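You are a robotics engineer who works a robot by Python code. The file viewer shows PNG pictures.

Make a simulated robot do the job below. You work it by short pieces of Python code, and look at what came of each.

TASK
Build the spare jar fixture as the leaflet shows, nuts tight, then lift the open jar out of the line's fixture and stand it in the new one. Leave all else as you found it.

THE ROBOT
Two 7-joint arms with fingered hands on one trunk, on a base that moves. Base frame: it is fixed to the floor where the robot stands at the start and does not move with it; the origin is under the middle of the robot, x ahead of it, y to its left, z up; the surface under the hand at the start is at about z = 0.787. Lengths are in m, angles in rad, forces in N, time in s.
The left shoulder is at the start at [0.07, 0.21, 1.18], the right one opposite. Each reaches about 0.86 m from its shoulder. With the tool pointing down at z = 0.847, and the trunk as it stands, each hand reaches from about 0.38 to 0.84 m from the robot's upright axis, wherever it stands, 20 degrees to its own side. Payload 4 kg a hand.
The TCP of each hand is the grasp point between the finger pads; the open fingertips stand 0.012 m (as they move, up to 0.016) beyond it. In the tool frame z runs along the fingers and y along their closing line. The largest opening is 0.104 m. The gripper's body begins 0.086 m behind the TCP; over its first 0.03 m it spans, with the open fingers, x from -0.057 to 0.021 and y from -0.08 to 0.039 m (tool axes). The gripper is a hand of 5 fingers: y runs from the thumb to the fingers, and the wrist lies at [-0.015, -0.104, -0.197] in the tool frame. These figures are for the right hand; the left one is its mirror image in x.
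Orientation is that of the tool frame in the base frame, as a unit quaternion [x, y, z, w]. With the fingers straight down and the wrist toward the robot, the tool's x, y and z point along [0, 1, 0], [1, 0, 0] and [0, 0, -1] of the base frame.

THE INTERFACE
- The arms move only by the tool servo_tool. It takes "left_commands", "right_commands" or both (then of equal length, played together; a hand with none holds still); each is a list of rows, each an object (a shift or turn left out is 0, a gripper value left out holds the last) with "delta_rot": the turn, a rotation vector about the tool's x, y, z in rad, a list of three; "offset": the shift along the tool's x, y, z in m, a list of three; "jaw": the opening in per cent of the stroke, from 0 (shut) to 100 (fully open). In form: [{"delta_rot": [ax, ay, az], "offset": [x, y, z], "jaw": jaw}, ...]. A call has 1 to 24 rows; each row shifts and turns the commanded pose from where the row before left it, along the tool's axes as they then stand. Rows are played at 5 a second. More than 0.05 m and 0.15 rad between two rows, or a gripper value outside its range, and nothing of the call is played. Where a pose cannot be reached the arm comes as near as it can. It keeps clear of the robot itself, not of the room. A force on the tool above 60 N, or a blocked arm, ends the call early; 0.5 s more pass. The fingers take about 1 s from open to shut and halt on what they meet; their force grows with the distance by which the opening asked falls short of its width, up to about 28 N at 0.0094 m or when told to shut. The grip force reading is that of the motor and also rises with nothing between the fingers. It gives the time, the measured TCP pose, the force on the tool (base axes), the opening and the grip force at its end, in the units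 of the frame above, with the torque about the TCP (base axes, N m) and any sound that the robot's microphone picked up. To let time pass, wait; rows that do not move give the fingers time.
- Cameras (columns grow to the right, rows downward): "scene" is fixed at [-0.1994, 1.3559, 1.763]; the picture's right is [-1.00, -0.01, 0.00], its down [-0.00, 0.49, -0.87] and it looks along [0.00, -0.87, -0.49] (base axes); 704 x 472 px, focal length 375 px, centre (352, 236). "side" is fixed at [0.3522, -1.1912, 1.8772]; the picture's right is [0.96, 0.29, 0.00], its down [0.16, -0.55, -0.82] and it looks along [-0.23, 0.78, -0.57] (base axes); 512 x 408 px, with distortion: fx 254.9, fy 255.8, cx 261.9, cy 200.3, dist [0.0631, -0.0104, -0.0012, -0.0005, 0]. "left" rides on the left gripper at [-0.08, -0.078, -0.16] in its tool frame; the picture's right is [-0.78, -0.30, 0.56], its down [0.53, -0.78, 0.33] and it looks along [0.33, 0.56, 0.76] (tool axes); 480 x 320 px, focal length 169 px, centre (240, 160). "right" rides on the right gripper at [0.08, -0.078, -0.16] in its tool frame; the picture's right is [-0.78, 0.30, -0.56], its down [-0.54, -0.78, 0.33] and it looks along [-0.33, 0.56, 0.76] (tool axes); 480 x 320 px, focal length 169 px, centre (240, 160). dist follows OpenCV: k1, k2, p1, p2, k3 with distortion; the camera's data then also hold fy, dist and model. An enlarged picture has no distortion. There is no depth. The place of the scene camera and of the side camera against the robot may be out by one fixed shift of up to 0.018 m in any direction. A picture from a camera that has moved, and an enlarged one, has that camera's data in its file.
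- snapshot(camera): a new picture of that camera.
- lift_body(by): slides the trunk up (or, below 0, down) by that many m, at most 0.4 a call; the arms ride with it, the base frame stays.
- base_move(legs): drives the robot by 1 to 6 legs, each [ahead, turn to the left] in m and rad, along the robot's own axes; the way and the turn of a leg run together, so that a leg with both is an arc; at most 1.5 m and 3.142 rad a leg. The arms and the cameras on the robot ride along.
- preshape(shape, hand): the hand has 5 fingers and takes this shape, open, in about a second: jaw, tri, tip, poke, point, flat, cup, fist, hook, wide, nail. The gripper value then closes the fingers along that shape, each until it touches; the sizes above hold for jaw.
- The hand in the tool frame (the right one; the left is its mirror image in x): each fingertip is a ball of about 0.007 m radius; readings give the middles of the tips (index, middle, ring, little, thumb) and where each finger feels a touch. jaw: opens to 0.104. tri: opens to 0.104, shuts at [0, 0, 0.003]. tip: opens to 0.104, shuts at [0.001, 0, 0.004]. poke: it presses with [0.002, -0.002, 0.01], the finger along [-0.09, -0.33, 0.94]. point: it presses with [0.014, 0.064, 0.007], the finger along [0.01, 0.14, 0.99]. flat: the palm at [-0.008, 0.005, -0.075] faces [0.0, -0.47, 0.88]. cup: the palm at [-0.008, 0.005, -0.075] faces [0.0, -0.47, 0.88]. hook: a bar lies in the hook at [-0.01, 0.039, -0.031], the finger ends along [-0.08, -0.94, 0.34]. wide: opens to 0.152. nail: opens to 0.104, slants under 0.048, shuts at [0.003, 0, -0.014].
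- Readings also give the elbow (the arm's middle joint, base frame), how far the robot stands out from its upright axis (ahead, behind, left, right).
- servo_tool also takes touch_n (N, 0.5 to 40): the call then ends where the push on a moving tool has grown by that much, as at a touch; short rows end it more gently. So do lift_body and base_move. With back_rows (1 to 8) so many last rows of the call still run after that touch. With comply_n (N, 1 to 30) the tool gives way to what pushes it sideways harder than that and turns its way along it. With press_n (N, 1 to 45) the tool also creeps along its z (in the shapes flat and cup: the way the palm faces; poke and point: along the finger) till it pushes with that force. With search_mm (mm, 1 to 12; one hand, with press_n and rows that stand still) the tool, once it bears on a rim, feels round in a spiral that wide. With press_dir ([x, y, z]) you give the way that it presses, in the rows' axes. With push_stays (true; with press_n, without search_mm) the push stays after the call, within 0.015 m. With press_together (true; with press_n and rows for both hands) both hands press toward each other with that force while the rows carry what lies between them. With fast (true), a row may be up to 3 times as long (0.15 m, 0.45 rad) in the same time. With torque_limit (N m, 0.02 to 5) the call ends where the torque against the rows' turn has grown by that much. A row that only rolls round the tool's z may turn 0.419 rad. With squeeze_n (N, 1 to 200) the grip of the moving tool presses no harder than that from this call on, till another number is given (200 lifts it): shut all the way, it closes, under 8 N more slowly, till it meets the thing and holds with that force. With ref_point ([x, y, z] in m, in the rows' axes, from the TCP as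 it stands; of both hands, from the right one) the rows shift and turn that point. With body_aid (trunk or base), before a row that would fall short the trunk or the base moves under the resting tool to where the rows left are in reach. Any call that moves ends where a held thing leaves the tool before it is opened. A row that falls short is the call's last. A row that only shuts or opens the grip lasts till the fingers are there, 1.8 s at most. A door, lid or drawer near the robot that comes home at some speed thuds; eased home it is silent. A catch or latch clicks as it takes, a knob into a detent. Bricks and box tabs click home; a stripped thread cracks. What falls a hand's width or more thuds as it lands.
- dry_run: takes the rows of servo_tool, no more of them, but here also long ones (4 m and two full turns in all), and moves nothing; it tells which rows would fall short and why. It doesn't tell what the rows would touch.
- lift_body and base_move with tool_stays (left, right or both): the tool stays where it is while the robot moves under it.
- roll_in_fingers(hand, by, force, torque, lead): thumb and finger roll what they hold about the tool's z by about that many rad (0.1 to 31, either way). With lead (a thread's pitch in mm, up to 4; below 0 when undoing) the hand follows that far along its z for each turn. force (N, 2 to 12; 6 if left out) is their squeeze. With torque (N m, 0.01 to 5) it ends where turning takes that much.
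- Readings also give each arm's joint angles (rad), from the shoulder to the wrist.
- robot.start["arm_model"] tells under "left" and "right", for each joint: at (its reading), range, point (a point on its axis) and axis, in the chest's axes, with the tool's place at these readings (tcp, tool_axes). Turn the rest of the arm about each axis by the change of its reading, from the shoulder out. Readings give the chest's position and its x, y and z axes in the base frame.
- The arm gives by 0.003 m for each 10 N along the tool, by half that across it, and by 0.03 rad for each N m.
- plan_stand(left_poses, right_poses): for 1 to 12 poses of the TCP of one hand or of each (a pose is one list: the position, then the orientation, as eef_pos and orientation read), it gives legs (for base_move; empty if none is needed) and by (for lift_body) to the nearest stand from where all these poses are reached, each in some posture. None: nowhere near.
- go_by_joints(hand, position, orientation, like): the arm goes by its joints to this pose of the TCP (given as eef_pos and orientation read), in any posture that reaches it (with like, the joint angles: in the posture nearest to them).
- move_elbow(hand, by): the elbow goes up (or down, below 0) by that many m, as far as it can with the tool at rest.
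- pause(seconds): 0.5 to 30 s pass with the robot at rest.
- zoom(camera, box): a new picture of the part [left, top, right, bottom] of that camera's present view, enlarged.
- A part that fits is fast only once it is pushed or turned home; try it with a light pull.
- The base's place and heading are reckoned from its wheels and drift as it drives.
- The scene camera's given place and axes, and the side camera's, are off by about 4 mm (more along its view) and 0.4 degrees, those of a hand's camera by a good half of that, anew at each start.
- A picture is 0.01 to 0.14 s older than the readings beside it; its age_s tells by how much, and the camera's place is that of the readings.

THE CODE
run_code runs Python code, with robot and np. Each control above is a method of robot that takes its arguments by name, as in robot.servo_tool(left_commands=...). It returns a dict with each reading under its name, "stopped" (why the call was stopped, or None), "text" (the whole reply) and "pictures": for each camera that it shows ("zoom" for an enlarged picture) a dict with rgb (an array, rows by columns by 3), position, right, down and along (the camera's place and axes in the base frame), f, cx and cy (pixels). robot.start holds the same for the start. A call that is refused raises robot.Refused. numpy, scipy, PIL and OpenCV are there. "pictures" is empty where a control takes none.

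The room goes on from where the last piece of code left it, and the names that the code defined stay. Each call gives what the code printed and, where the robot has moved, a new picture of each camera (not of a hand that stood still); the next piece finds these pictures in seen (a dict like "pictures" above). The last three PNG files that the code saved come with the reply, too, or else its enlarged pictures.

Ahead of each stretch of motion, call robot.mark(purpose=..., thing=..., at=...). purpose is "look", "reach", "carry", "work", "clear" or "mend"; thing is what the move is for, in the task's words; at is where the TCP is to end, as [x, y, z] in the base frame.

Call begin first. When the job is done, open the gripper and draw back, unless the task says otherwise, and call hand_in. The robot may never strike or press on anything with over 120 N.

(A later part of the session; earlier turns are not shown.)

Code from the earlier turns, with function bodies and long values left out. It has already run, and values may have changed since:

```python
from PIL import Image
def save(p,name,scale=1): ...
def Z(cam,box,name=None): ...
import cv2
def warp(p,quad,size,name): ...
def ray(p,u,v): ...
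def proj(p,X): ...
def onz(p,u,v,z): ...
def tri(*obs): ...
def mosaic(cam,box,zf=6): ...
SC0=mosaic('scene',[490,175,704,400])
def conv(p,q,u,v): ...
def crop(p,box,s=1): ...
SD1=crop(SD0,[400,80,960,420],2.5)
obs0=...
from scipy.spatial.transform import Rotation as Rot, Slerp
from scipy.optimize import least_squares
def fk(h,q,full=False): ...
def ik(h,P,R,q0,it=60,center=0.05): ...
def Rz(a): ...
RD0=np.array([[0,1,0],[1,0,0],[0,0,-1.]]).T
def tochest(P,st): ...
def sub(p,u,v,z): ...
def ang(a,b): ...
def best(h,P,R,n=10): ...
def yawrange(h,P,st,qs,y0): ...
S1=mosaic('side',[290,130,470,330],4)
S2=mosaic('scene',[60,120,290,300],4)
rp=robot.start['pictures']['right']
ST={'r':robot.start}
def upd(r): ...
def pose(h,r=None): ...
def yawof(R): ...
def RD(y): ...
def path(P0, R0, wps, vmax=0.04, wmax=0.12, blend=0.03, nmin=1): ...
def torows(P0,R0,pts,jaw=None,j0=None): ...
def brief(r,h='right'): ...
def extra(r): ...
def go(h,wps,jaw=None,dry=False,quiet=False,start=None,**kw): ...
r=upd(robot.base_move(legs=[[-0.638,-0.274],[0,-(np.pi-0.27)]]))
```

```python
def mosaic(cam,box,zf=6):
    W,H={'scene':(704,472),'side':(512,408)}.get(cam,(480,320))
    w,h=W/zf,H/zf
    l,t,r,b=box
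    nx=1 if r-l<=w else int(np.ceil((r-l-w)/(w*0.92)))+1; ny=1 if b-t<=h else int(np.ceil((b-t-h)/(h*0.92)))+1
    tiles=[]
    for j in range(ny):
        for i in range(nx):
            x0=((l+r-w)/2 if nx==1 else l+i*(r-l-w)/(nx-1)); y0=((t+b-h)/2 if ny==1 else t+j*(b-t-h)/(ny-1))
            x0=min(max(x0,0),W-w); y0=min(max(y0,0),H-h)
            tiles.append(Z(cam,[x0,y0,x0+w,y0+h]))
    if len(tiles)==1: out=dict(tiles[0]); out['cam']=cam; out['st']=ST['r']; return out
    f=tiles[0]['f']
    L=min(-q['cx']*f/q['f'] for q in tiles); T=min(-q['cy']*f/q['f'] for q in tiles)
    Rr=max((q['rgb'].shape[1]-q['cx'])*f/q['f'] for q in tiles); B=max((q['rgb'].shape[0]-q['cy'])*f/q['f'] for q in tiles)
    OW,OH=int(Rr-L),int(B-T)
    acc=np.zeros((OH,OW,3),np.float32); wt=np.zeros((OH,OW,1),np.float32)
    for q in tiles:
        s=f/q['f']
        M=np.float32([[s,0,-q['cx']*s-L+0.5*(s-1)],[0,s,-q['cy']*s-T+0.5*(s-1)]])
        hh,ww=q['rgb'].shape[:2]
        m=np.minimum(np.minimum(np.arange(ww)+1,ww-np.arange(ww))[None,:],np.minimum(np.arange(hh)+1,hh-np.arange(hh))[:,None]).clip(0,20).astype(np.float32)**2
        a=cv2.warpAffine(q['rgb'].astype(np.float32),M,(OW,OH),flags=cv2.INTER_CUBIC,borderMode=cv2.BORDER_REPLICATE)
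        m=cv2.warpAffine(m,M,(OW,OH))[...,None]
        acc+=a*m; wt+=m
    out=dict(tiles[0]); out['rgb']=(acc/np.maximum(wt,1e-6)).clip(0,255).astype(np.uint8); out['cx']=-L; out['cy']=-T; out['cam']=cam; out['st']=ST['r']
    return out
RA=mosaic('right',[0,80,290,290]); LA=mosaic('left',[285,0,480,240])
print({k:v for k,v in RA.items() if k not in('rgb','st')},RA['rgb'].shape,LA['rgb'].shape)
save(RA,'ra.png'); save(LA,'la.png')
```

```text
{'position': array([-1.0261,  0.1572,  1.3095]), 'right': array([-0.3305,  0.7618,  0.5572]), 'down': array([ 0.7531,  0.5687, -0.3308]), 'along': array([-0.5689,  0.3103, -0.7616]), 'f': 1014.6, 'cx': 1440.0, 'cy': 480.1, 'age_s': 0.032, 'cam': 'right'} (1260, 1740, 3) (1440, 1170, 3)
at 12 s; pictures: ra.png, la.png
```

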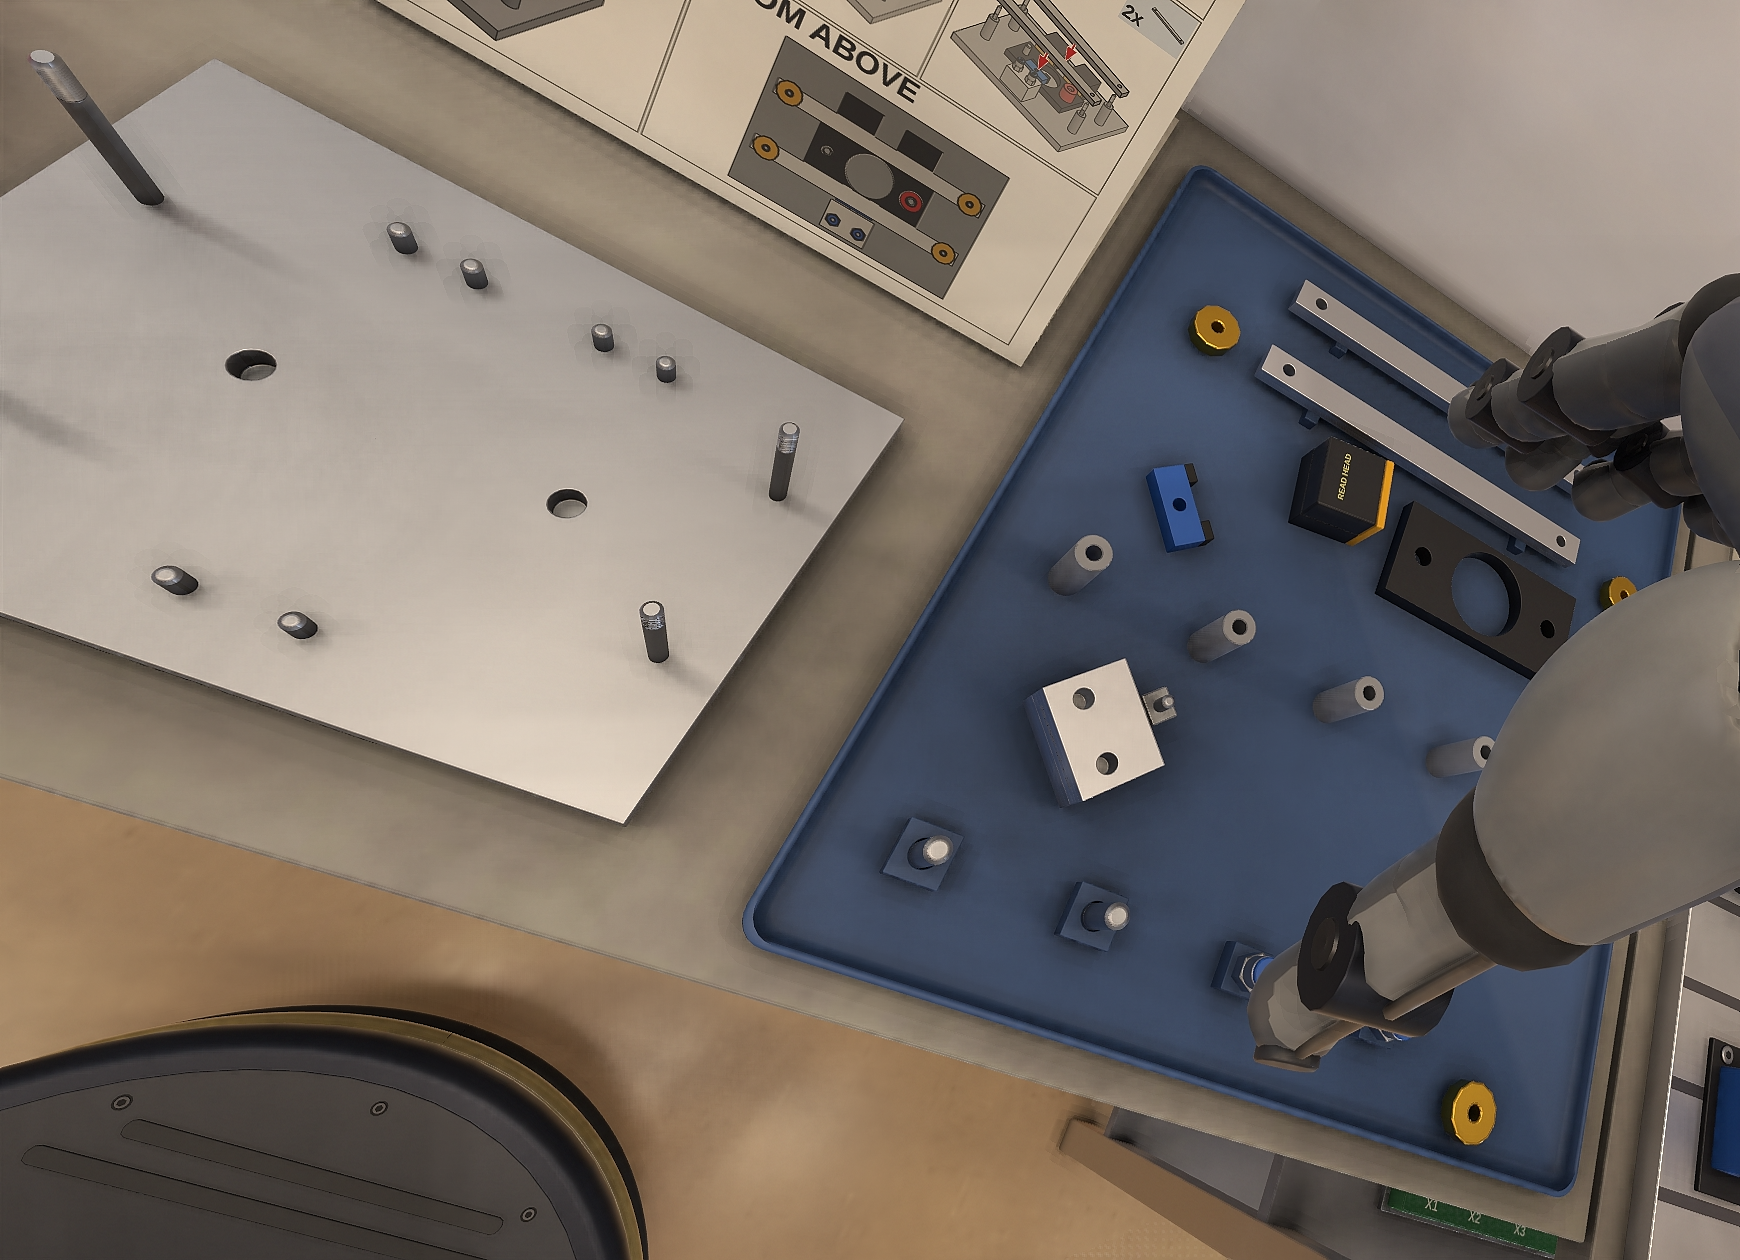

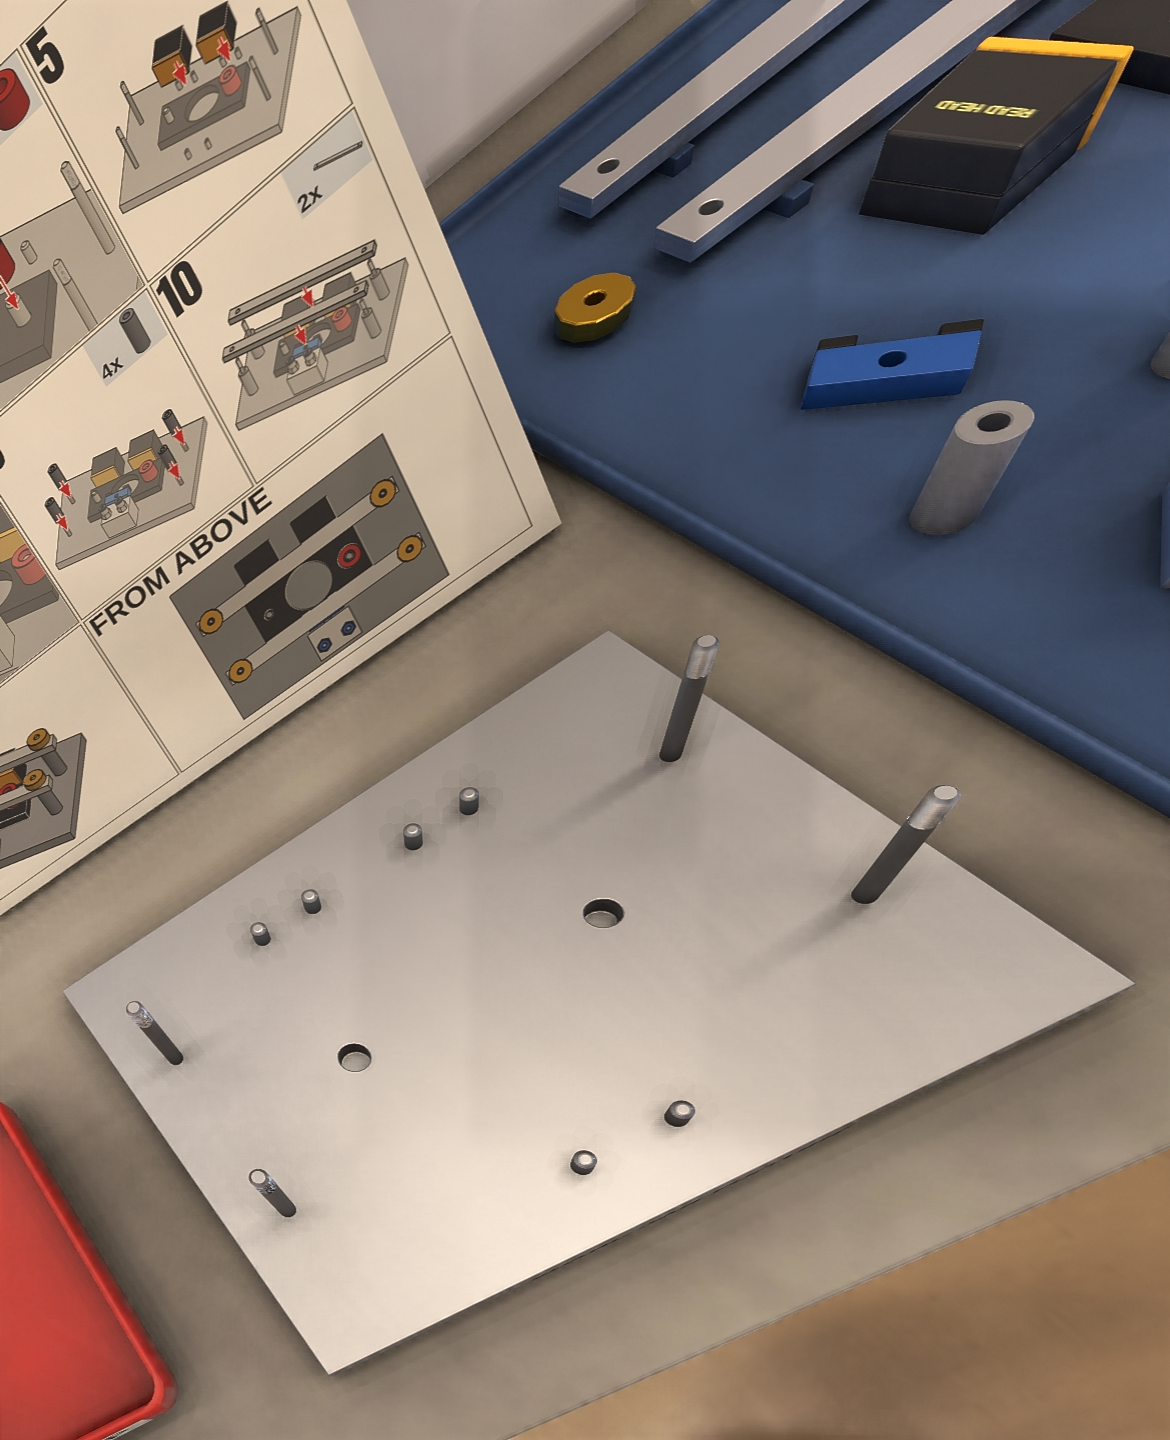

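```python
OBS=[]  # (name, pic, u, v, sigma)
def addobs(p,d,sig=1.0):
    for k,(u,v) in d.items(): OBS.append((k,p,u,v,sig))
addobs(RA,{'holeL':(251,365),'holeR':(567,503),'sBL':(42,58),'sBR':(790,429),'sFR':(652,609),'ph1':(398,229),'ph2':(471,265),'ph3':(601,330),'ph4':(666,362),'pc1':(167,575),'pc2':(291,620),
 'cBL':(215,60),'cBR':(904,420),'cFR':(624,823),'dowel1':(938,850),'dowel2':(1117,916),'sp1':(1094,552),'sp2':(1239,627),'sp3':(1369,692),'jaw':(1179,505),'nutB':(1217,327),'rail1a':(1288,370),'rail2a':(1321,304),'rail1b':(1560,541),
 'nest1':(1423,556),'nest2':(1547,629),'cylh1':(1083,698),'cylh2':(1107,763),'cylpin':(1167,702),'nutF':(1474,1113),'nut3':(1624,594),'lfBR':(1020,366)})
addobs(LA,{'holeL':(354.5,1057.5),'holeR':(603.5,913),'sBL':(134,1007),'sFL':(258,1177),'sBR':(707,641),'sFR':(946,793),'ph1':(259.5,928),'ph2':(310,895),'ph3':(413,829),'ph4':(470,793),'pc1':(584.5,1160),'pc2':(682,1110),
 'cBL':(64,991),'cBR':(609,631),'cFR':(1134,983),'cFL':(329,1374),'sp1':(995,422),'jaw':(892,358),'nutB':(595,298),'rail1a':(711,207),'rail2a':(608,166)})
for k in [o[0] for o in OBS if o[1] is LA]:
    oo=[(o[1],o[2],o[3]) for o in OBS if o[0]==k]
    if len(oo)>1: X,e=tri(*oo); print(k,X,round(e[0]*1000,2))
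LB=mosaic('left',[165,0,385,180])
quadL=None
save(LB,'lb.png')
```

```text
holeL [-1.1115 -0.0523  0.863 ] 1.21
holeR [-1.1205  0.0385  0.8626] 1.29
sBL [-1.1406 -0.1063  0.9332] 0.93
sBR [-1.1601  0.0868  0.932 ] 1.31
sFR [-1.091   0.0935  0.9317] 1.28
ph1 [-1.1687 -0.0544  0.8763] 1.27
ph2 [-1.1711 -0.033   0.876 ] 1.24
ph3 [-1.1751  0.0084  0.876 ] 1.25
ph4 [-1.1775  0.0301  0.8755] 1.41
pc1 [-1.0494 -0.0154  0.8744] 1.18
pc2 [-1.0523  0.0141  0.8748] 1.22
cBL [-1.1908 -0.1333  0.8627] 1.18
cBR [-1.2145  0.103   0.8614] 1.33
cFR [-1.0415  0.1199  0.861 ] 1.08
sp1 [-1.1964  0.1961  0.8931] 1.64
jaw [-1.2532  0.2203  0.8614] 1.19
nutB [-1.3499  0.1878  0.8642] 1.5
rail1a [-1.3513  0.2304  0.8693] 1.53
rail2a [-1.4023  0.2272  0.8689] 1.62
at 12 s; pictures: lb.png
```

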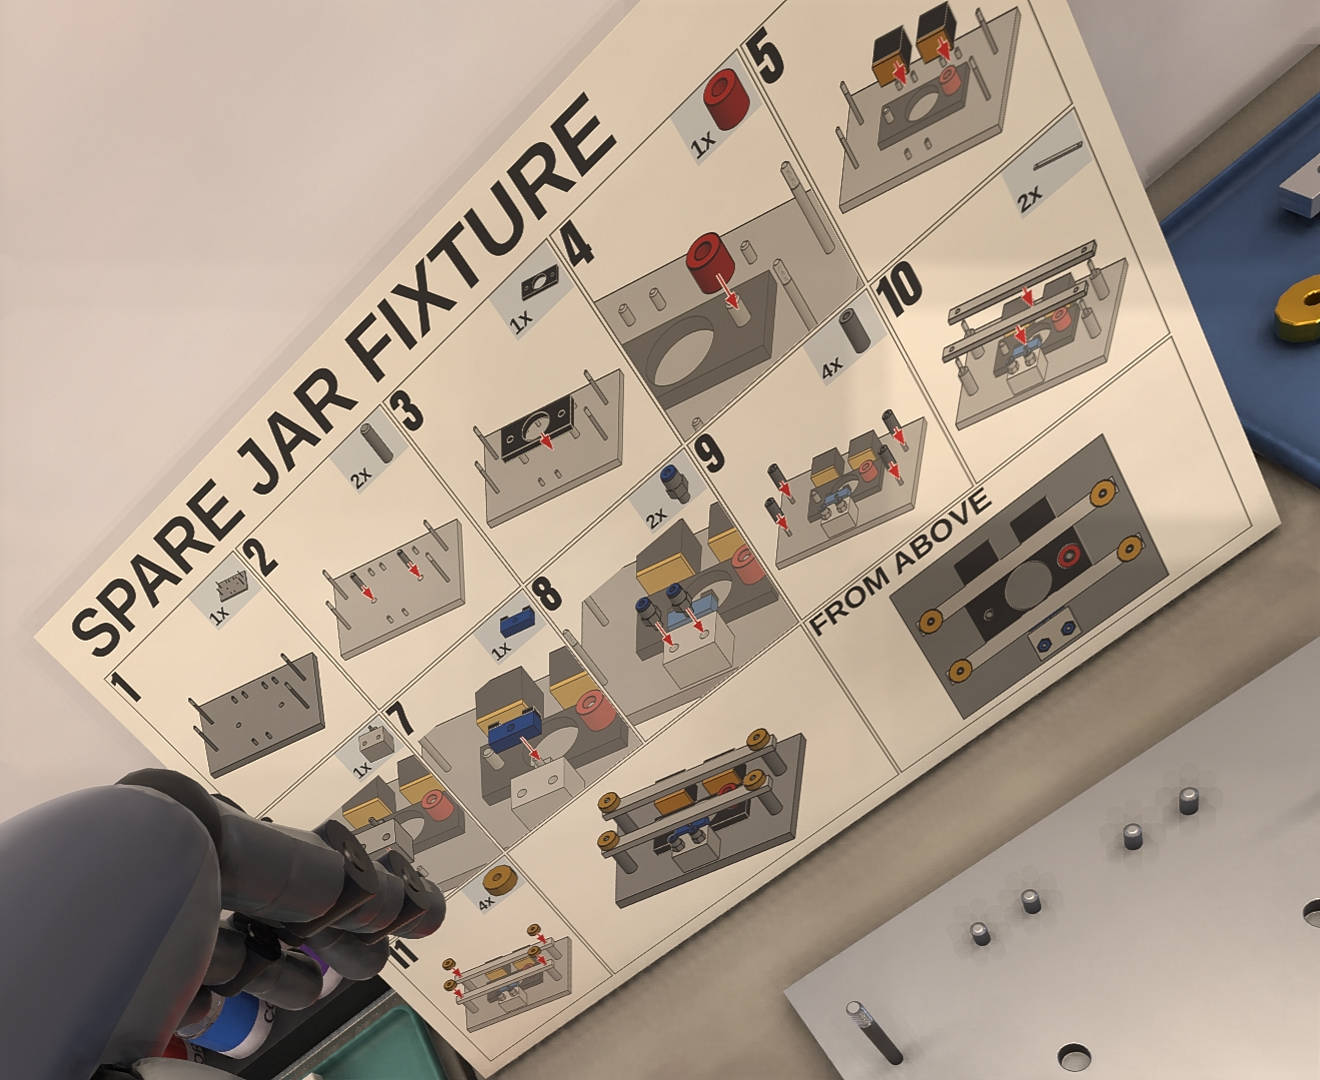

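```python
SC0['cam']='scene'; SD1['cam']='side'
for k,(a,b) in obs0.items():
    if k in('sFLb','sBLb','sFRb','sBRb','rh1','rh2','jaw'): continue
    OBS.append((k,SC0,a[0],a[1],2.0)); OBS.append((k,SD1,b[0],b[1],3.5))
CAL={c:np.zeros(6) for c in('left','right','scene','side')}
CAL['scene']=np.zeros(6)
def camR(p): return np.array([p['right'],p['down'],p['along']],float).T
def corr(p,c=None,dx=None):
    c=CAL[p['cam']] if c is None else c
    R=camR(p); t=np.array(p['position'],float)+R@c[:3]; R=R@Rot.from_rotvec(c[3:]).as_matrix()
    if dx is not None: t=t+dx[:3]; R=Rot.from_rotvec(dx[3:]).as_matrix()@R
    q=dict(p); q['position']=t; q['right'],q['down'],q['along']=R.T; return q
PT={}
def BA(verbose=True,extra_res=None):
    from collections import Counter
    cnt=Counter(o[0] for o in OBS); names=[k for k in cnt if cnt[k]>1]
    ob=[o for o in OBS if cnt[o[0]]>1]
    pics=[]; 
    for o in ob:
        if not any(o[1] is p for p in pics): pics.append(o[1])
    keyof=lambda p:(p['cam'],tuple(np.round(p['position'],4)))
    keys=sorted(set(keyof(p) for p in pics if p['cam'] in('left','right')))
    cams=['left','right','scene','side']
    for k in names:
        if k not in PT:
            oo=[(corr(o[1]),o[2],o[3]) for o in ob if o[0]==k]
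            PT[k]=tri(*oo)[0]
    x0=np.r_[np.concatenate([CAL[c] for c in cams]),np.zeros(6*len(keys)),np.concatenate([PT[k] for k in names])]
    o1=24+6*len(keys)
    grp=[(p,np.array([names.index(o[0]) for o in ob if o[1] is p]),np.array([[o[2]+.5,o[3]+.5] for o in ob if o[1] is p]),np.array([o[4] for o in ob if o[1] is p])) for p in pics]
    def res(x,detail=False):
        X=x[o1:].reshape(-1,3); out=[]
        for p,idx,uv,sg in grp:
            ci=cams.index(p['cam']); dx=None
            if ci<2: j=keys.index(keyof(p)); dx=x[24+6*j:30+6*j]
            e=(proj(corr(p,x[6*ci:6*ci+6],dx),X[idx])-uv)/sg[:,None]
            if detail: print(p['cam'],np.round(p['position'],3),'rms',np.sqrt((e**2).mean()).round(2),'bad',[(names[i],np.round(ee,1)) for i,ee in zip(idx,e) if np.abs(ee).max()>3], '' if dx is None else np.round(dx*1000,2))
            out.append(e.ravel())
        pr=np.r_[[0.0018]*3,[0.0035]*3]
        out+= [x[0:6]/pr,x[6:12]/pr,x[12:24]/1.0,(x[24:o1].reshape(-1,6)/np.r_[[0.0003]*3,[0.0008]*3]).ravel()]
        P=dict(zip(names,X))
        lev=[['holeL','holeR','cBL','cBR','cFL','cFR'],['sBL','sBR','sFL','sFR'],['sp1','sp2','sp3','sp4'],['ph1','ph2','ph3','ph4','pc1','pc2'],['nutB','nutF','nut3','nut4'],['rail1a','rail1b','rail2a','rail2b'],['dowel1','dowel2'],['nest1','nest2'],['cylh1','cylh2']]
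        for g in lev:
            z=np.array([P[k][2] for k in g if k in P])
            if len(z)>1: out.append((z-z.mean())/0.0004)
        if extra_res: out.append(extra_res(P,x))
        return np.concatenate(out)
    s=least_squares(res,x0,loss='soft_l1',f_scale=2.0,x_scale=0.001,max_nfev=60)
    x=s.x
    for i,c in enumerate(cams): CAL[c]=x[6*i:6*i+6]
    for k,X in zip(names,x[o1:].reshape(-1,3)): PT[k]=X
    cov=np.linalg.inv(s.jac.T@s.jac); sd=np.sqrt(np.diag(cov))
    if verbose:
        res(x,True)
        for i,c in enumerate(cams[:2]): print(c,np.round(CAL[c]*1000,2),'sd',np.round(sd[6*i:6*i+6]*1000,2))
    return s
s=BA()
for k in PT: print(k,PT[k],end='; ')
print()
r=upd(robot.preshape(shape='tip',hand='right')); print(r['right_fingertips'],r['right_gripper_width'])
save(mosaic('right',[150,100,390,280],3),'a.png')
```

```text
right [-1.026  0.157  1.31 ] rms 0.29 bad [] [ 0.02  0.   -0.02  0.05 -0.07  0.01]
left [-0.996 -0.082  1.292] rms 0.33 bad [] [-0.02 -0.    0.02  0.16 -0.01  0.03]
scene [-0.199  1.356  1.763] rms 0.47 bad [] 
side [ 0.352 -1.191  1.877] rms 0.38 bad [] 
left [-0.64 -0.78  0.01  0.43  2.5  -2.18] sd [1.65 1.62 1.41 2.38 3.   2.55]
right [-0.51  0.87  0.05 -1.33 -0.17 -1.08] sd [1.71 1.55 1.41 2.49 2.4  2.43]
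holeL [-1.1107 -0.0509  0.864 ]; holeR [-1.1197  0.0397  0.8641]; sBL [-1.1398 -0.1052  0.9334]; sBR [-1.1592  0.0876  0.9333]; sFR [-1.0903  0.0945  0.9333]; ph1 [-1.1679 -0.0533  0.8765]; ph2 [-1.1703 -0.0318  0.8765]; ph3 [-1.1743  0.0095  0.8765]; ph4 [-1.1765  0.0313  0.8765]; pc1 [-1.0488 -0.0139  0.8762]; pc2 [-1.0517  0.0155  0.8763]; cBL [-1.1896 -0.1316  0.8638]; cBR [-1.213   0.1038  0.8638]; cFR [-1.041   0.1207  0.8639]; dowel1 [-1.0717  0.2086  0.8916]; dowel2 [-1.0787  0.2785  0.8916]; sp1 [-1.1949  0.1964  0.8957]; sp2 [-1.2017  0.2666  0.8956]; sp3 [-1.209   0.3365  0.8957]; jaw [-1.2517  0.2205  0.8639]; nutB [-1.3479  0.1882  0.8662]; rail1a [-1.3495  0.2308  0.8712]; rail2a [-1.4     0.2273  0.8712]; nest1 [-1.3074  0.3478  0.8646]; nest2 [-1.316   0.4384  0.8645]; cylh1 [-1.1441  0.2255  0.8863]; cylh2 [-1.1266  0.2472  0.8864]; cylpin [-1.1595  0.2563  0.8881]; nutF [-1.076   0.4803  0.8663]; sFL [-1.0712 -0.0985  0.9335]; cFL [-1.0174 -0.1147  0.8639]; fit1 [-1.0857  0.3484  0.8846]; fit2 [-1.0927  0.4184  0.8847]; bush [-1.1305  0.4142  0.875 ]; sp4 [-1.2161  0.4071  0.8956]; 
[[0.0004, 0.058, 0.0027], [-0.0094, -0.0034, -0.0458], [-0.0252, -0.0072, -0.0529], [-0.0378, -0.009, -0.0574], [-0.0002, -0.0588, 0.0018]] 0.1035
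at 13 s; pictures: scene, side, a.png
```

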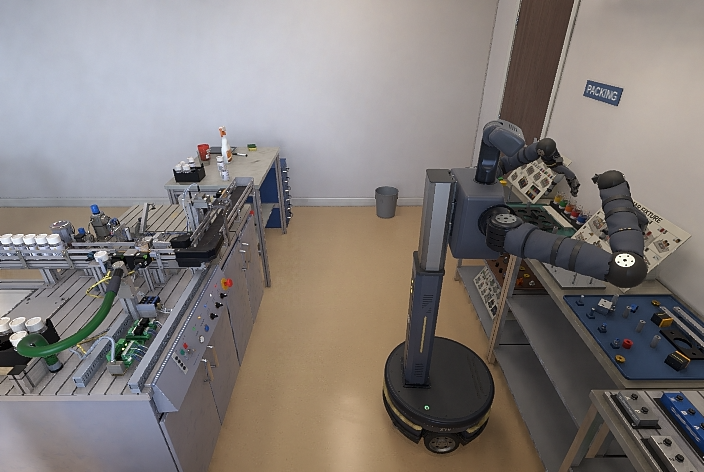

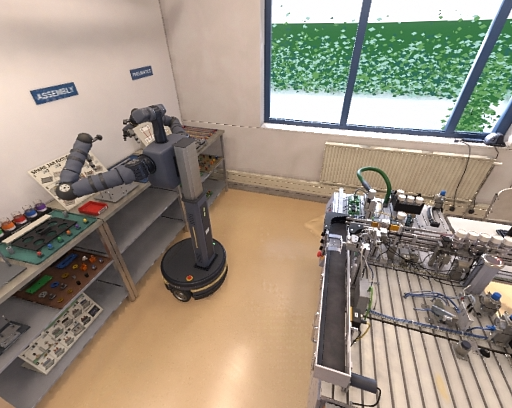

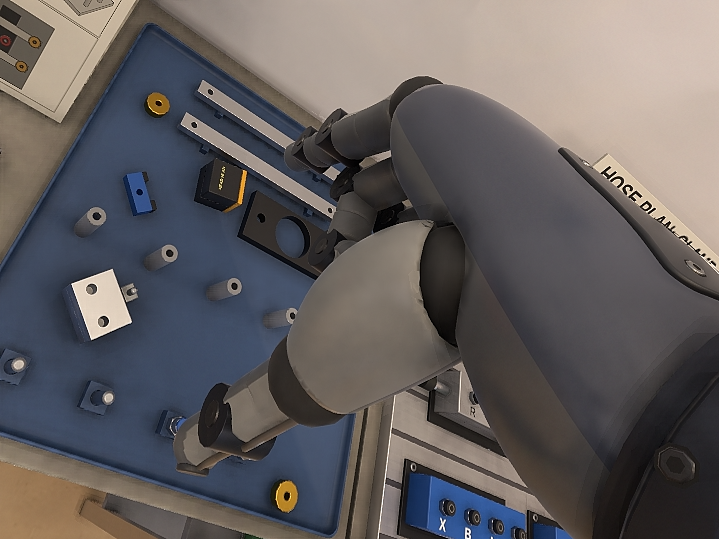

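```python
def jw(w): return float(np.clip(w/0.104*100,0,100))
robot.mark(purpose='reach',thing='first dowel',at=[-1.072,0.209,0.88])
r=go('right',[([-1.072,0.209,0.99],RD(185)),([-1.072,0.209,0.925],None)],jaw=jw(0.03))
print(r['right_fingertips'])
RB=mosaic('right',[0,20,320,300]); save(RB,'rb.png')
```

```text
t=15.0 right P=[-1.0711  0.2103  0.9253] yaw=184.78 tilt=0.16 F=[0.1, 0.9, 1.0] M=[0.0, 0.01, 0.0] w=0.0305 g=0.0 stop=None
   err mm [0.9 1.3 0.3] rot deg [ 0.1619  0.0071 -0.218 ] ["right joints allow a turn about the tool's z of: [5.061, -0.873]"]
[[-0.0005, 0.0225, 0.0041], [-0.009, -0.0033, -0.0472], [-0.0256, -0.0075, -0.0548], [-0.0353, -0.008, -0.0604], [0.0003, -0.0235, 0.0033]]
at 15 s; pictures: scene, right, side, rb.png
```

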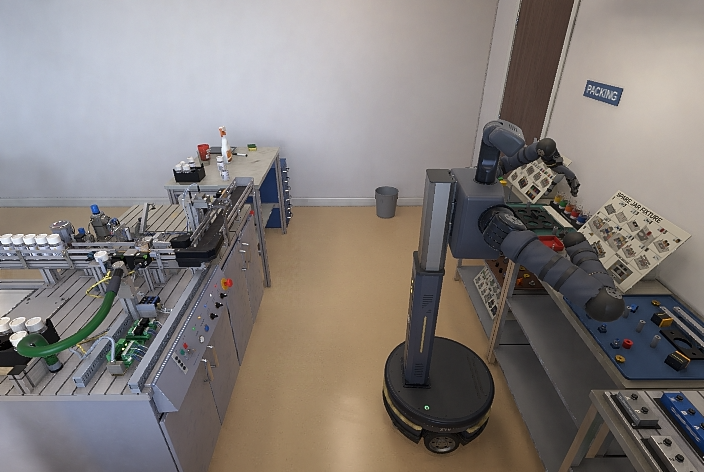

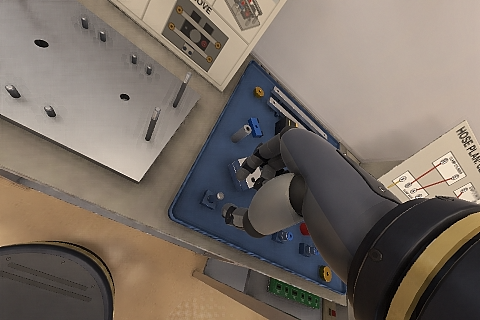

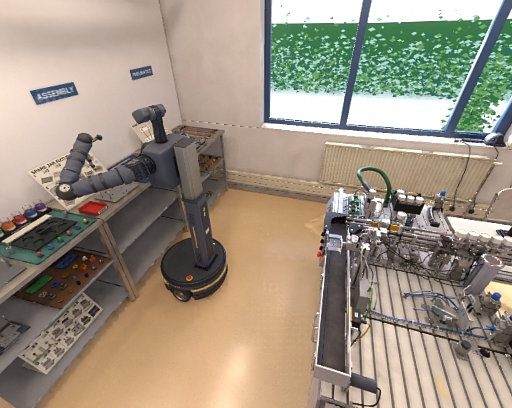

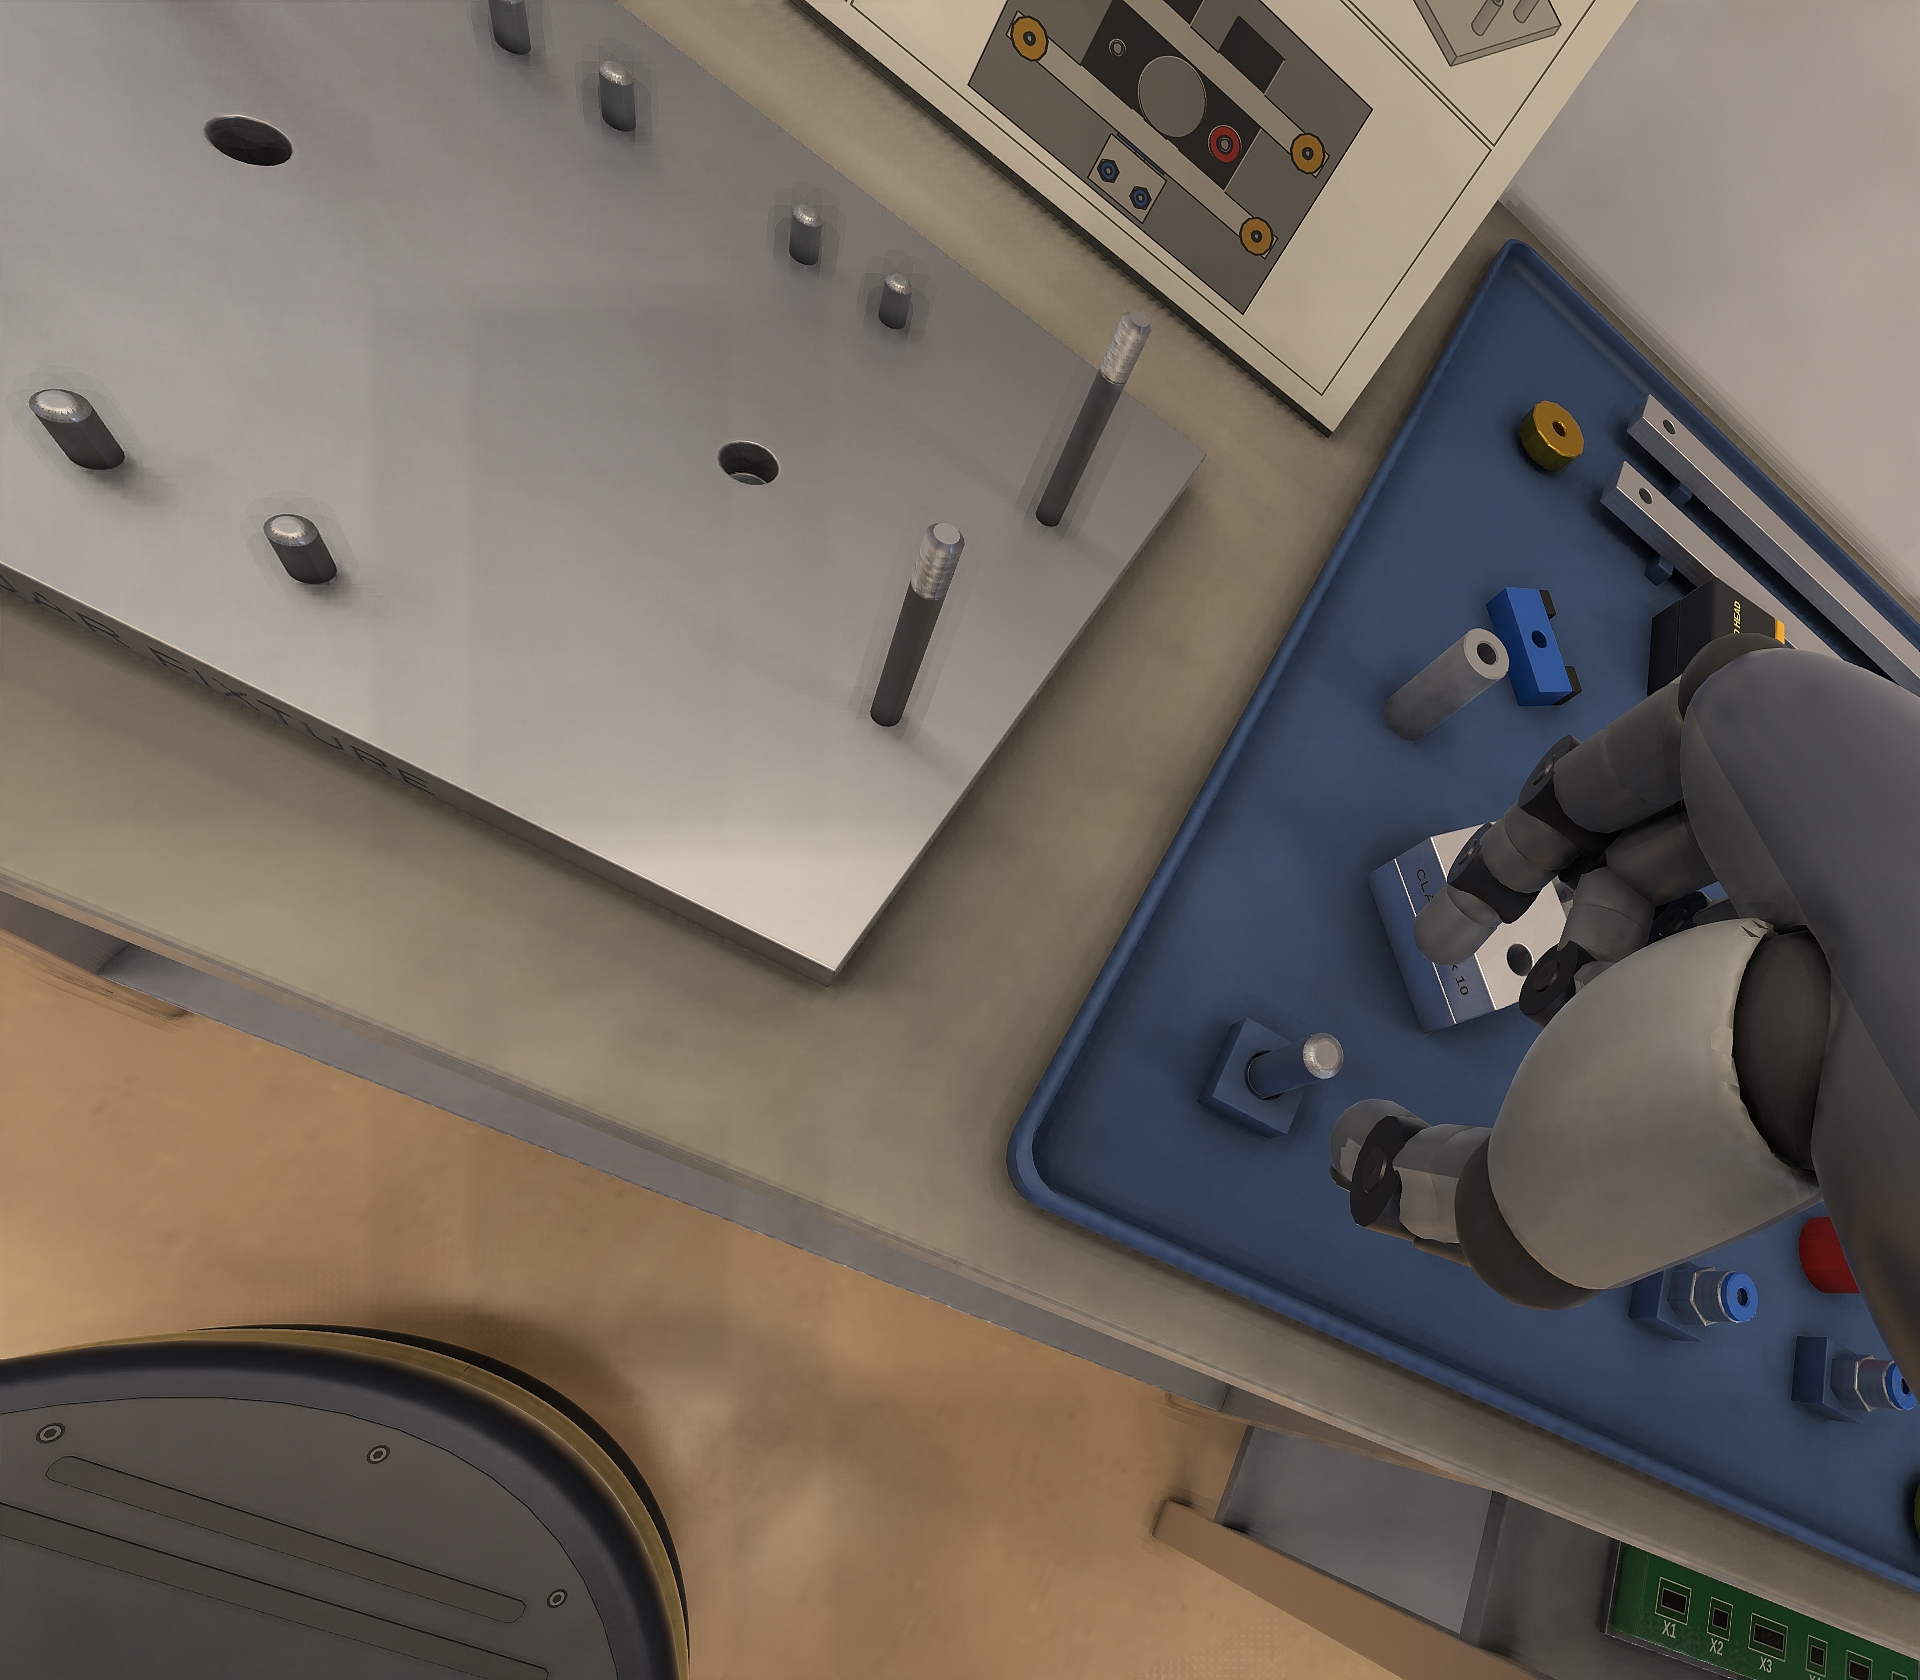

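```python
addobs(RB,{'holeL':(248,140),'holeR':(748.5,462.5),'sBR':(1136,318),'sFR':(946,535),'ph2':(613,70),'ph3':(806,212),'ph4':(898,281),'pc1':(55,403),'pc2':(287,525),'cBR':(1207,457),'cFR':(834,972),
'dowel1':(1325,1054),'sp1':(1486,653),'jaw':(1538,638),'nutB':(1560,429),'rail1a':(1645,495),'rail2a':(1668,426),'cylh2':(1521,960),'fit1':(1742,1296),'lfBR':(1333,432)},1.2)
s=BA()
for k in PT: print(k,PT[k],end='; ')
def tips(h,r=None):
    r=r or ST['r']; P,R=pose(h,r); return P+np.array(r[h+'_fingertips'])@R.T
from PIL import ImageDraw
def draw(p,pts=(),circles=(),lines=(),cal=True):
    q=corr(p) if cal else p
    im=Image.fromarray(p['rgb']).copy(); d=ImageDraw.Draw(im)
    for X in pts:
        u,v=proj(q,X)-.5; d.line([u-5,v,u+5,v],fill=(255,0,0)); d.line([u,v-5,u,v+5],fill=(255,0,0))
    for c in circles:
        X,rad=np.array(c[0]),c[1]; col=c[2] if len(c)>2 else (0,255,0)
        a=np.linspace(0,2*np.pi,49)
        if len(c)>3 and c[3]=='ball':
            n=X-q['position']; n/=np.linalg.norm(n); e1=np.cross(n,[0,0,1.]); e1/=np.linalg.norm(e1); e2=np.cross(n,e1)
        else: e1,e2=np.eye(3)[:2]
        uv=proj(q,X+rad*(np.outer(np.cos(a),e1)+np.outer(np.sin(a),e2)))-.5
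        d.line([tuple(x) for x in uv],fill=col)
    for L in lines:
        uv=proj(q,np.array(L))-.5; d.line([tuple(x) for x in uv],fill=(0,255,255))
    return im
T=tips('right')
C=crop(RB,[1180,820,1600,1280],2)
draw(C,[T[0],T[4],PT['dowel1']],[(T[0],0.007,(0,255,0),'ball'),(T[4],0.007,(0,255,0),'ball'),(PT['dowel1']-[0,0,0.002],0.005),(PT['dowel1']-[0,0,0.022],0.005)]).save('a.png')
```

```text
right [-1.026  0.157  1.31 ] rms 0.36 bad [] [ 0.03 -0.1  -0.05  0.02 -0.09 -0.07]
left [-0.996 -0.082  1.292] rms 0.44 bad [] [-0.01 -0.05  0.01  0.13 -0.01  0.  ]
scene [-0.199  1.356  1.763] rms 0.5 bad [] 
side [ 0.352 -1.191  1.877] rms 0.38 bad [] 
right [-0.988  0.135  1.084] rms 0.49 bad [] [-0.02  0.16  0.04 -0.03  0.03  0.06]
left [-2.15  0.41  0.5   0.53  2.04 -1.3 ] sd [1.66 1.39 1.39 2.15 2.53 2.28]
right [ 0.94  1.97  0.61 -0.98 -0.86 -0.11] sd [1.4  1.63 1.39 2.01 1.74 2.06]
holeL [-1.1122 -0.0527  0.8574]; holeR [-1.1213  0.0392  0.8575]; sBL [-1.1417 -0.1078  0.928 ]; sBR [-1.161   0.0877  0.9279]; sFR [-1.0913  0.0949  0.9278]; ph1 [-1.1701 -0.0551  0.8704]; ph2 [-1.1724 -0.0333  0.8703]; ph3 [-1.1766  0.0086  0.8704]; ph4 [-1.1788  0.0307  0.8703]; pc1 [-1.0492 -0.0152  0.87  ]; pc2 [-1.0524  0.0147  0.8703]; cBL [-1.1923 -0.1347  0.8572]; cBR [-1.2159  0.1046  0.857 ]; cFR [-1.0411  0.1215  0.8571]; dowel1 [-1.0726  0.2105  0.8857]; dowel2 [-1.0794  0.2814  0.8857]; sp1 [-1.1974  0.1983  0.8896]; sp2 [-1.2043  0.2695  0.8896]; sp3 [-1.2116  0.3404  0.8896]; jaw [-1.2547  0.2224  0.8578]; nutB [-1.3528  0.1902  0.8596]; rail1a [-1.3542  0.2332  0.8649]; rail2a [-1.4055  0.2297  0.8648]; nest1 [-1.3115  0.3519  0.858 ]; nest2 [-1.3201  0.4438  0.8579]; cylh1 [-1.1458  0.2278  0.8803]; cylh2 [-1.128   0.2499  0.8804]; cylpin [-1.1614  0.259   0.882 ]; nutF [-1.0767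  0.4861  0.8597]; sFL [-1.0721 -0.101   0.9281]; cFL [-1.0174 -0.1175  0.8573]; fit1 [-1.0867  0.3524  0.8786]; fit2 [-1.0936  0.4235  0.8785]; bush [-1.1319  0.4192  0.8687]; sp4 [-1.2187  0.412   0.8895]; lfBR [-1.274   0.1264  0.8473];
at 15 s; pictures: a.png
```

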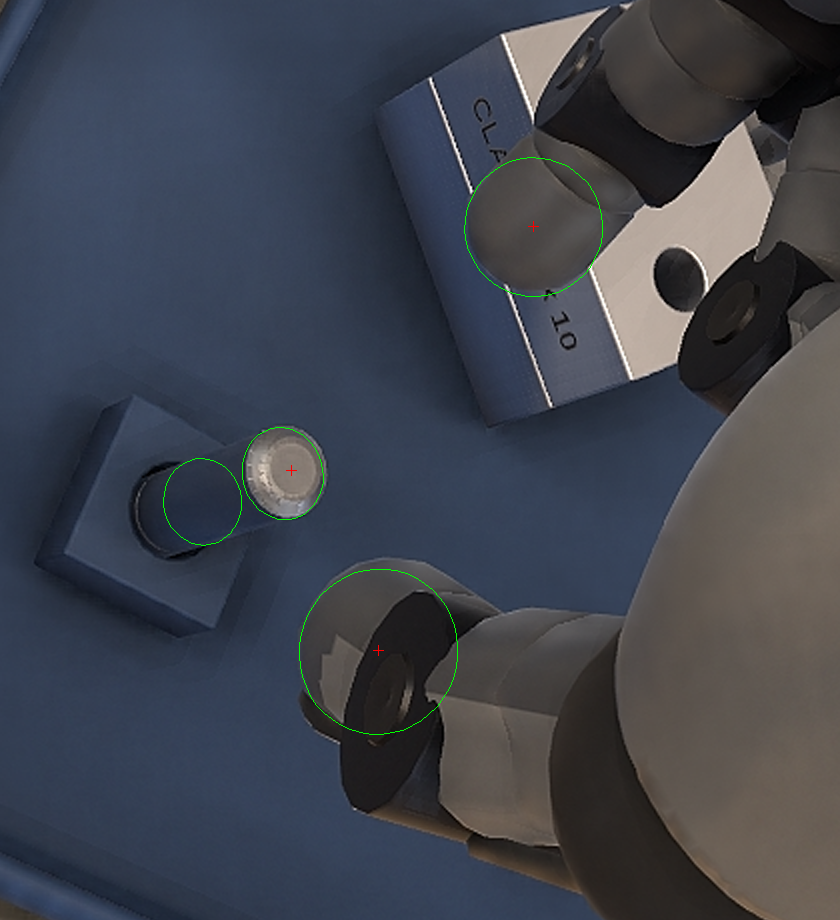

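```python
D1=PT['dowel1'].copy()
robot.mark(purpose='reach',thing='first dowel',at=[D1[0],D1[1],0.881])
r=go('right',[([D1[0],D1[1],0.881],RD(185))],jaw=jw(0.022),vmax=0.02)
def near(cam,X,zf=6,wh=None):
    p=robot.snapshot(camera=cam)['pictures'][cam]; u,v=proj(p,X)
    W,H={'scene':(704,472),'side':(512,408)}.get(cam,(480,320)); w,h=wh or (W/zf,H/zf)
    return mosaic(cam,[max(0,u-w/2),max(0,v-h/2),min(W,u+w/2),min(H,v+h/2)],zf)
def ball(X): return (X,0.007,(0,255,0),'ball')
q=near('right',D1); T=tips('right'); C=crop(q,[0,0,480,320],2)
draw(C,[D1],[ball(T[0]),ball(T[4]),(D1-[0,0,0.002],0.005)]).save('a.png'); print(r['right_fingertips'])
```

```text
t=16.2 right P=[-1.0734  0.2087  0.8807] yaw=185.27 tilt=0.36 F=[-0.8, -0.1, 0.7] M=[0.0, 0.0, -0.01] w=0.022 g=0.1 stop=None
   err mm [-0.8444 -1.8042 -0.3   ] rot deg [-0.3167 -0.176   0.2677] ["right joints allow a turn about the tool's z of: [5.061, -0.873]"]
[[-0.0006, 0.0179, 0.0045], [-0.009, -0.0033, -0.0472], [-0.0256, -0.0075, -0.0548], [-0.037, -0.0074, -0.062], [-0.0003, -0.019, 0.0027]]
at 16 s; pictures: scene, right, side, a.png
```

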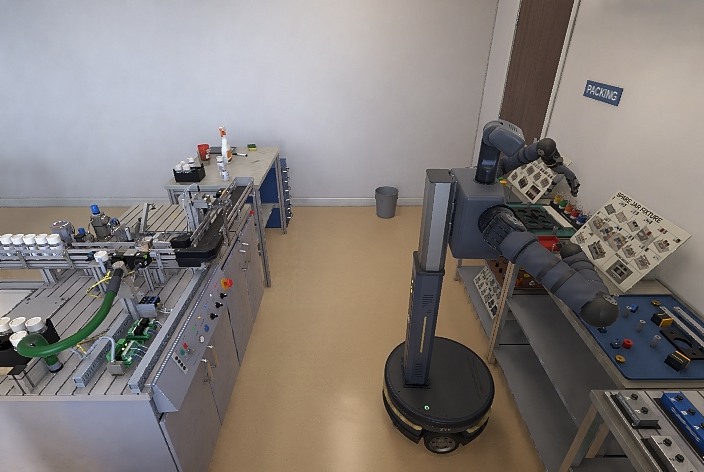

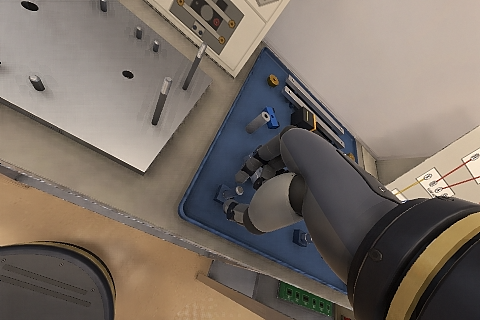

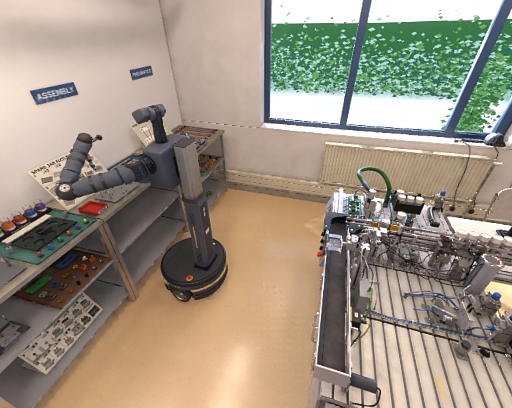

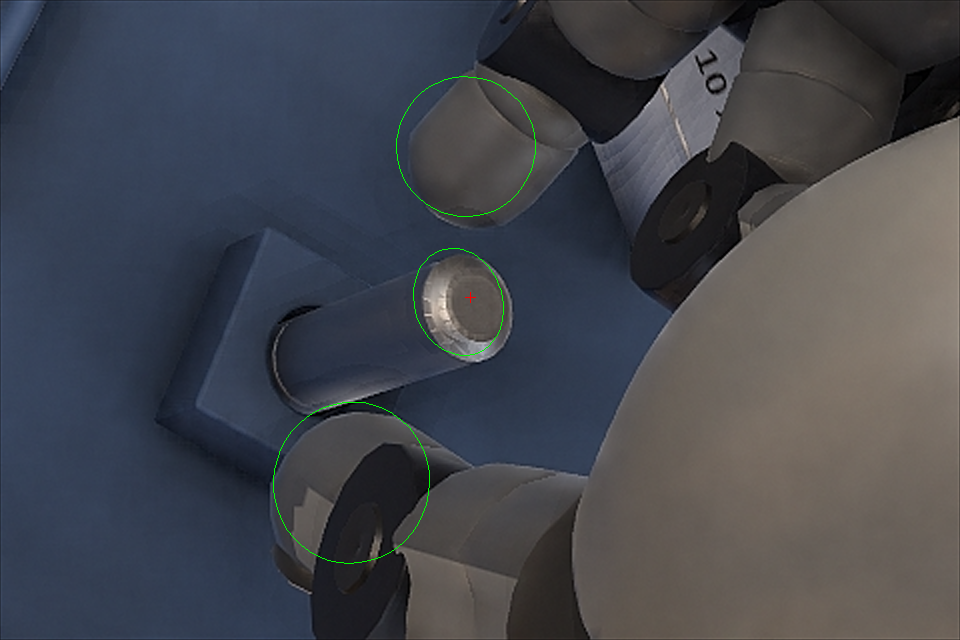

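```python
r=robot.snapshot(camera='right'); print(list(r.keys())); print(r['text'][:600])
print({k:v for k,v in q.items() if k not in('rgb','st')})
print({k:v for k,v in RB.items() if k not in('rgb','st')})
print({k:v for k,v in seen['right'].items() if k not in('rgb','st')})
p0=robot.start['pictures']['right']; P,R=pose('right',robot.start)
print(R.T@(p0['position']-P), R.T@camR(p0))
P,R=pose('right',RA['st']); print(R.T@(RA['position']-P), R.T@camR(RA))
P,R=pose('right',RB['st']); print(R.T@(RB['position']-P), R.T@camR(RB))
```

```text
['stopped', 'text', 'taken', 'pictures']
taken
{'position': array([-0.9887,  0.1371,  1.0401]), 'right': array([-0.3678,  0.7483,  0.552 ]), 'down': array([ 0.7252,  0.6024, -0.3333]), 'along': array([-0.582 ,  0.2778, -0.7643]), 'f': 1013.4, 'cx': 237.0, 'cy': -28.8, 'age_s': 0.026, 'cam': 'right'}
{'position': array([-0.9882,  0.135 ,  1.0839]), 'right': array([-0.3615,  0.746 ,  0.5594]), 'down': array([ 0.7289,  0.6002, -0.3293]), 'along': array([-0.5813,  0.2887, -0.7608]), 'f': 1014.6, 'cx': 1440.0, 'cy': 840.1, 'age_s': 0.042, 'cam': 'right'}
{'position': array([-0.9887,  0.1371,  1.0401]), 'right': array([-0.3678,  0.7483,  0.552 ]), 'down': array([ 0.7252,  0.6024, -0.3333]), 'along': array([-0.582 ,  0.2778, -0.7643]), 'f': 169.1, 'cx': 240.0, 'cy': 160.0, 'age_s': 0.026}
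[ 0.0802 -0.079  -0.159 ] [[-0.775  -0.5352 -0.3361]
 [ 0.296  -0.7772  0.5553]
 [-0.5584  0.3309  0.7608]]
[ 0.0811 -0.0787 -0.1604] [[-0.7759 -0.5358 -0.3331]
 [ 0.2971 -0.7761  0.5563]
 [-0.5566  0.3327  0.7613]]
[ 0.0815 -0.0764 -0.1588] [[-0.7751 -0.5364 -0.334 ]
 [ 0.298  -0.7764  0.5553]
 [-0.5572  0.3309  0.7617]]
at 16 s; pictures: none, as the robot has not moved
```

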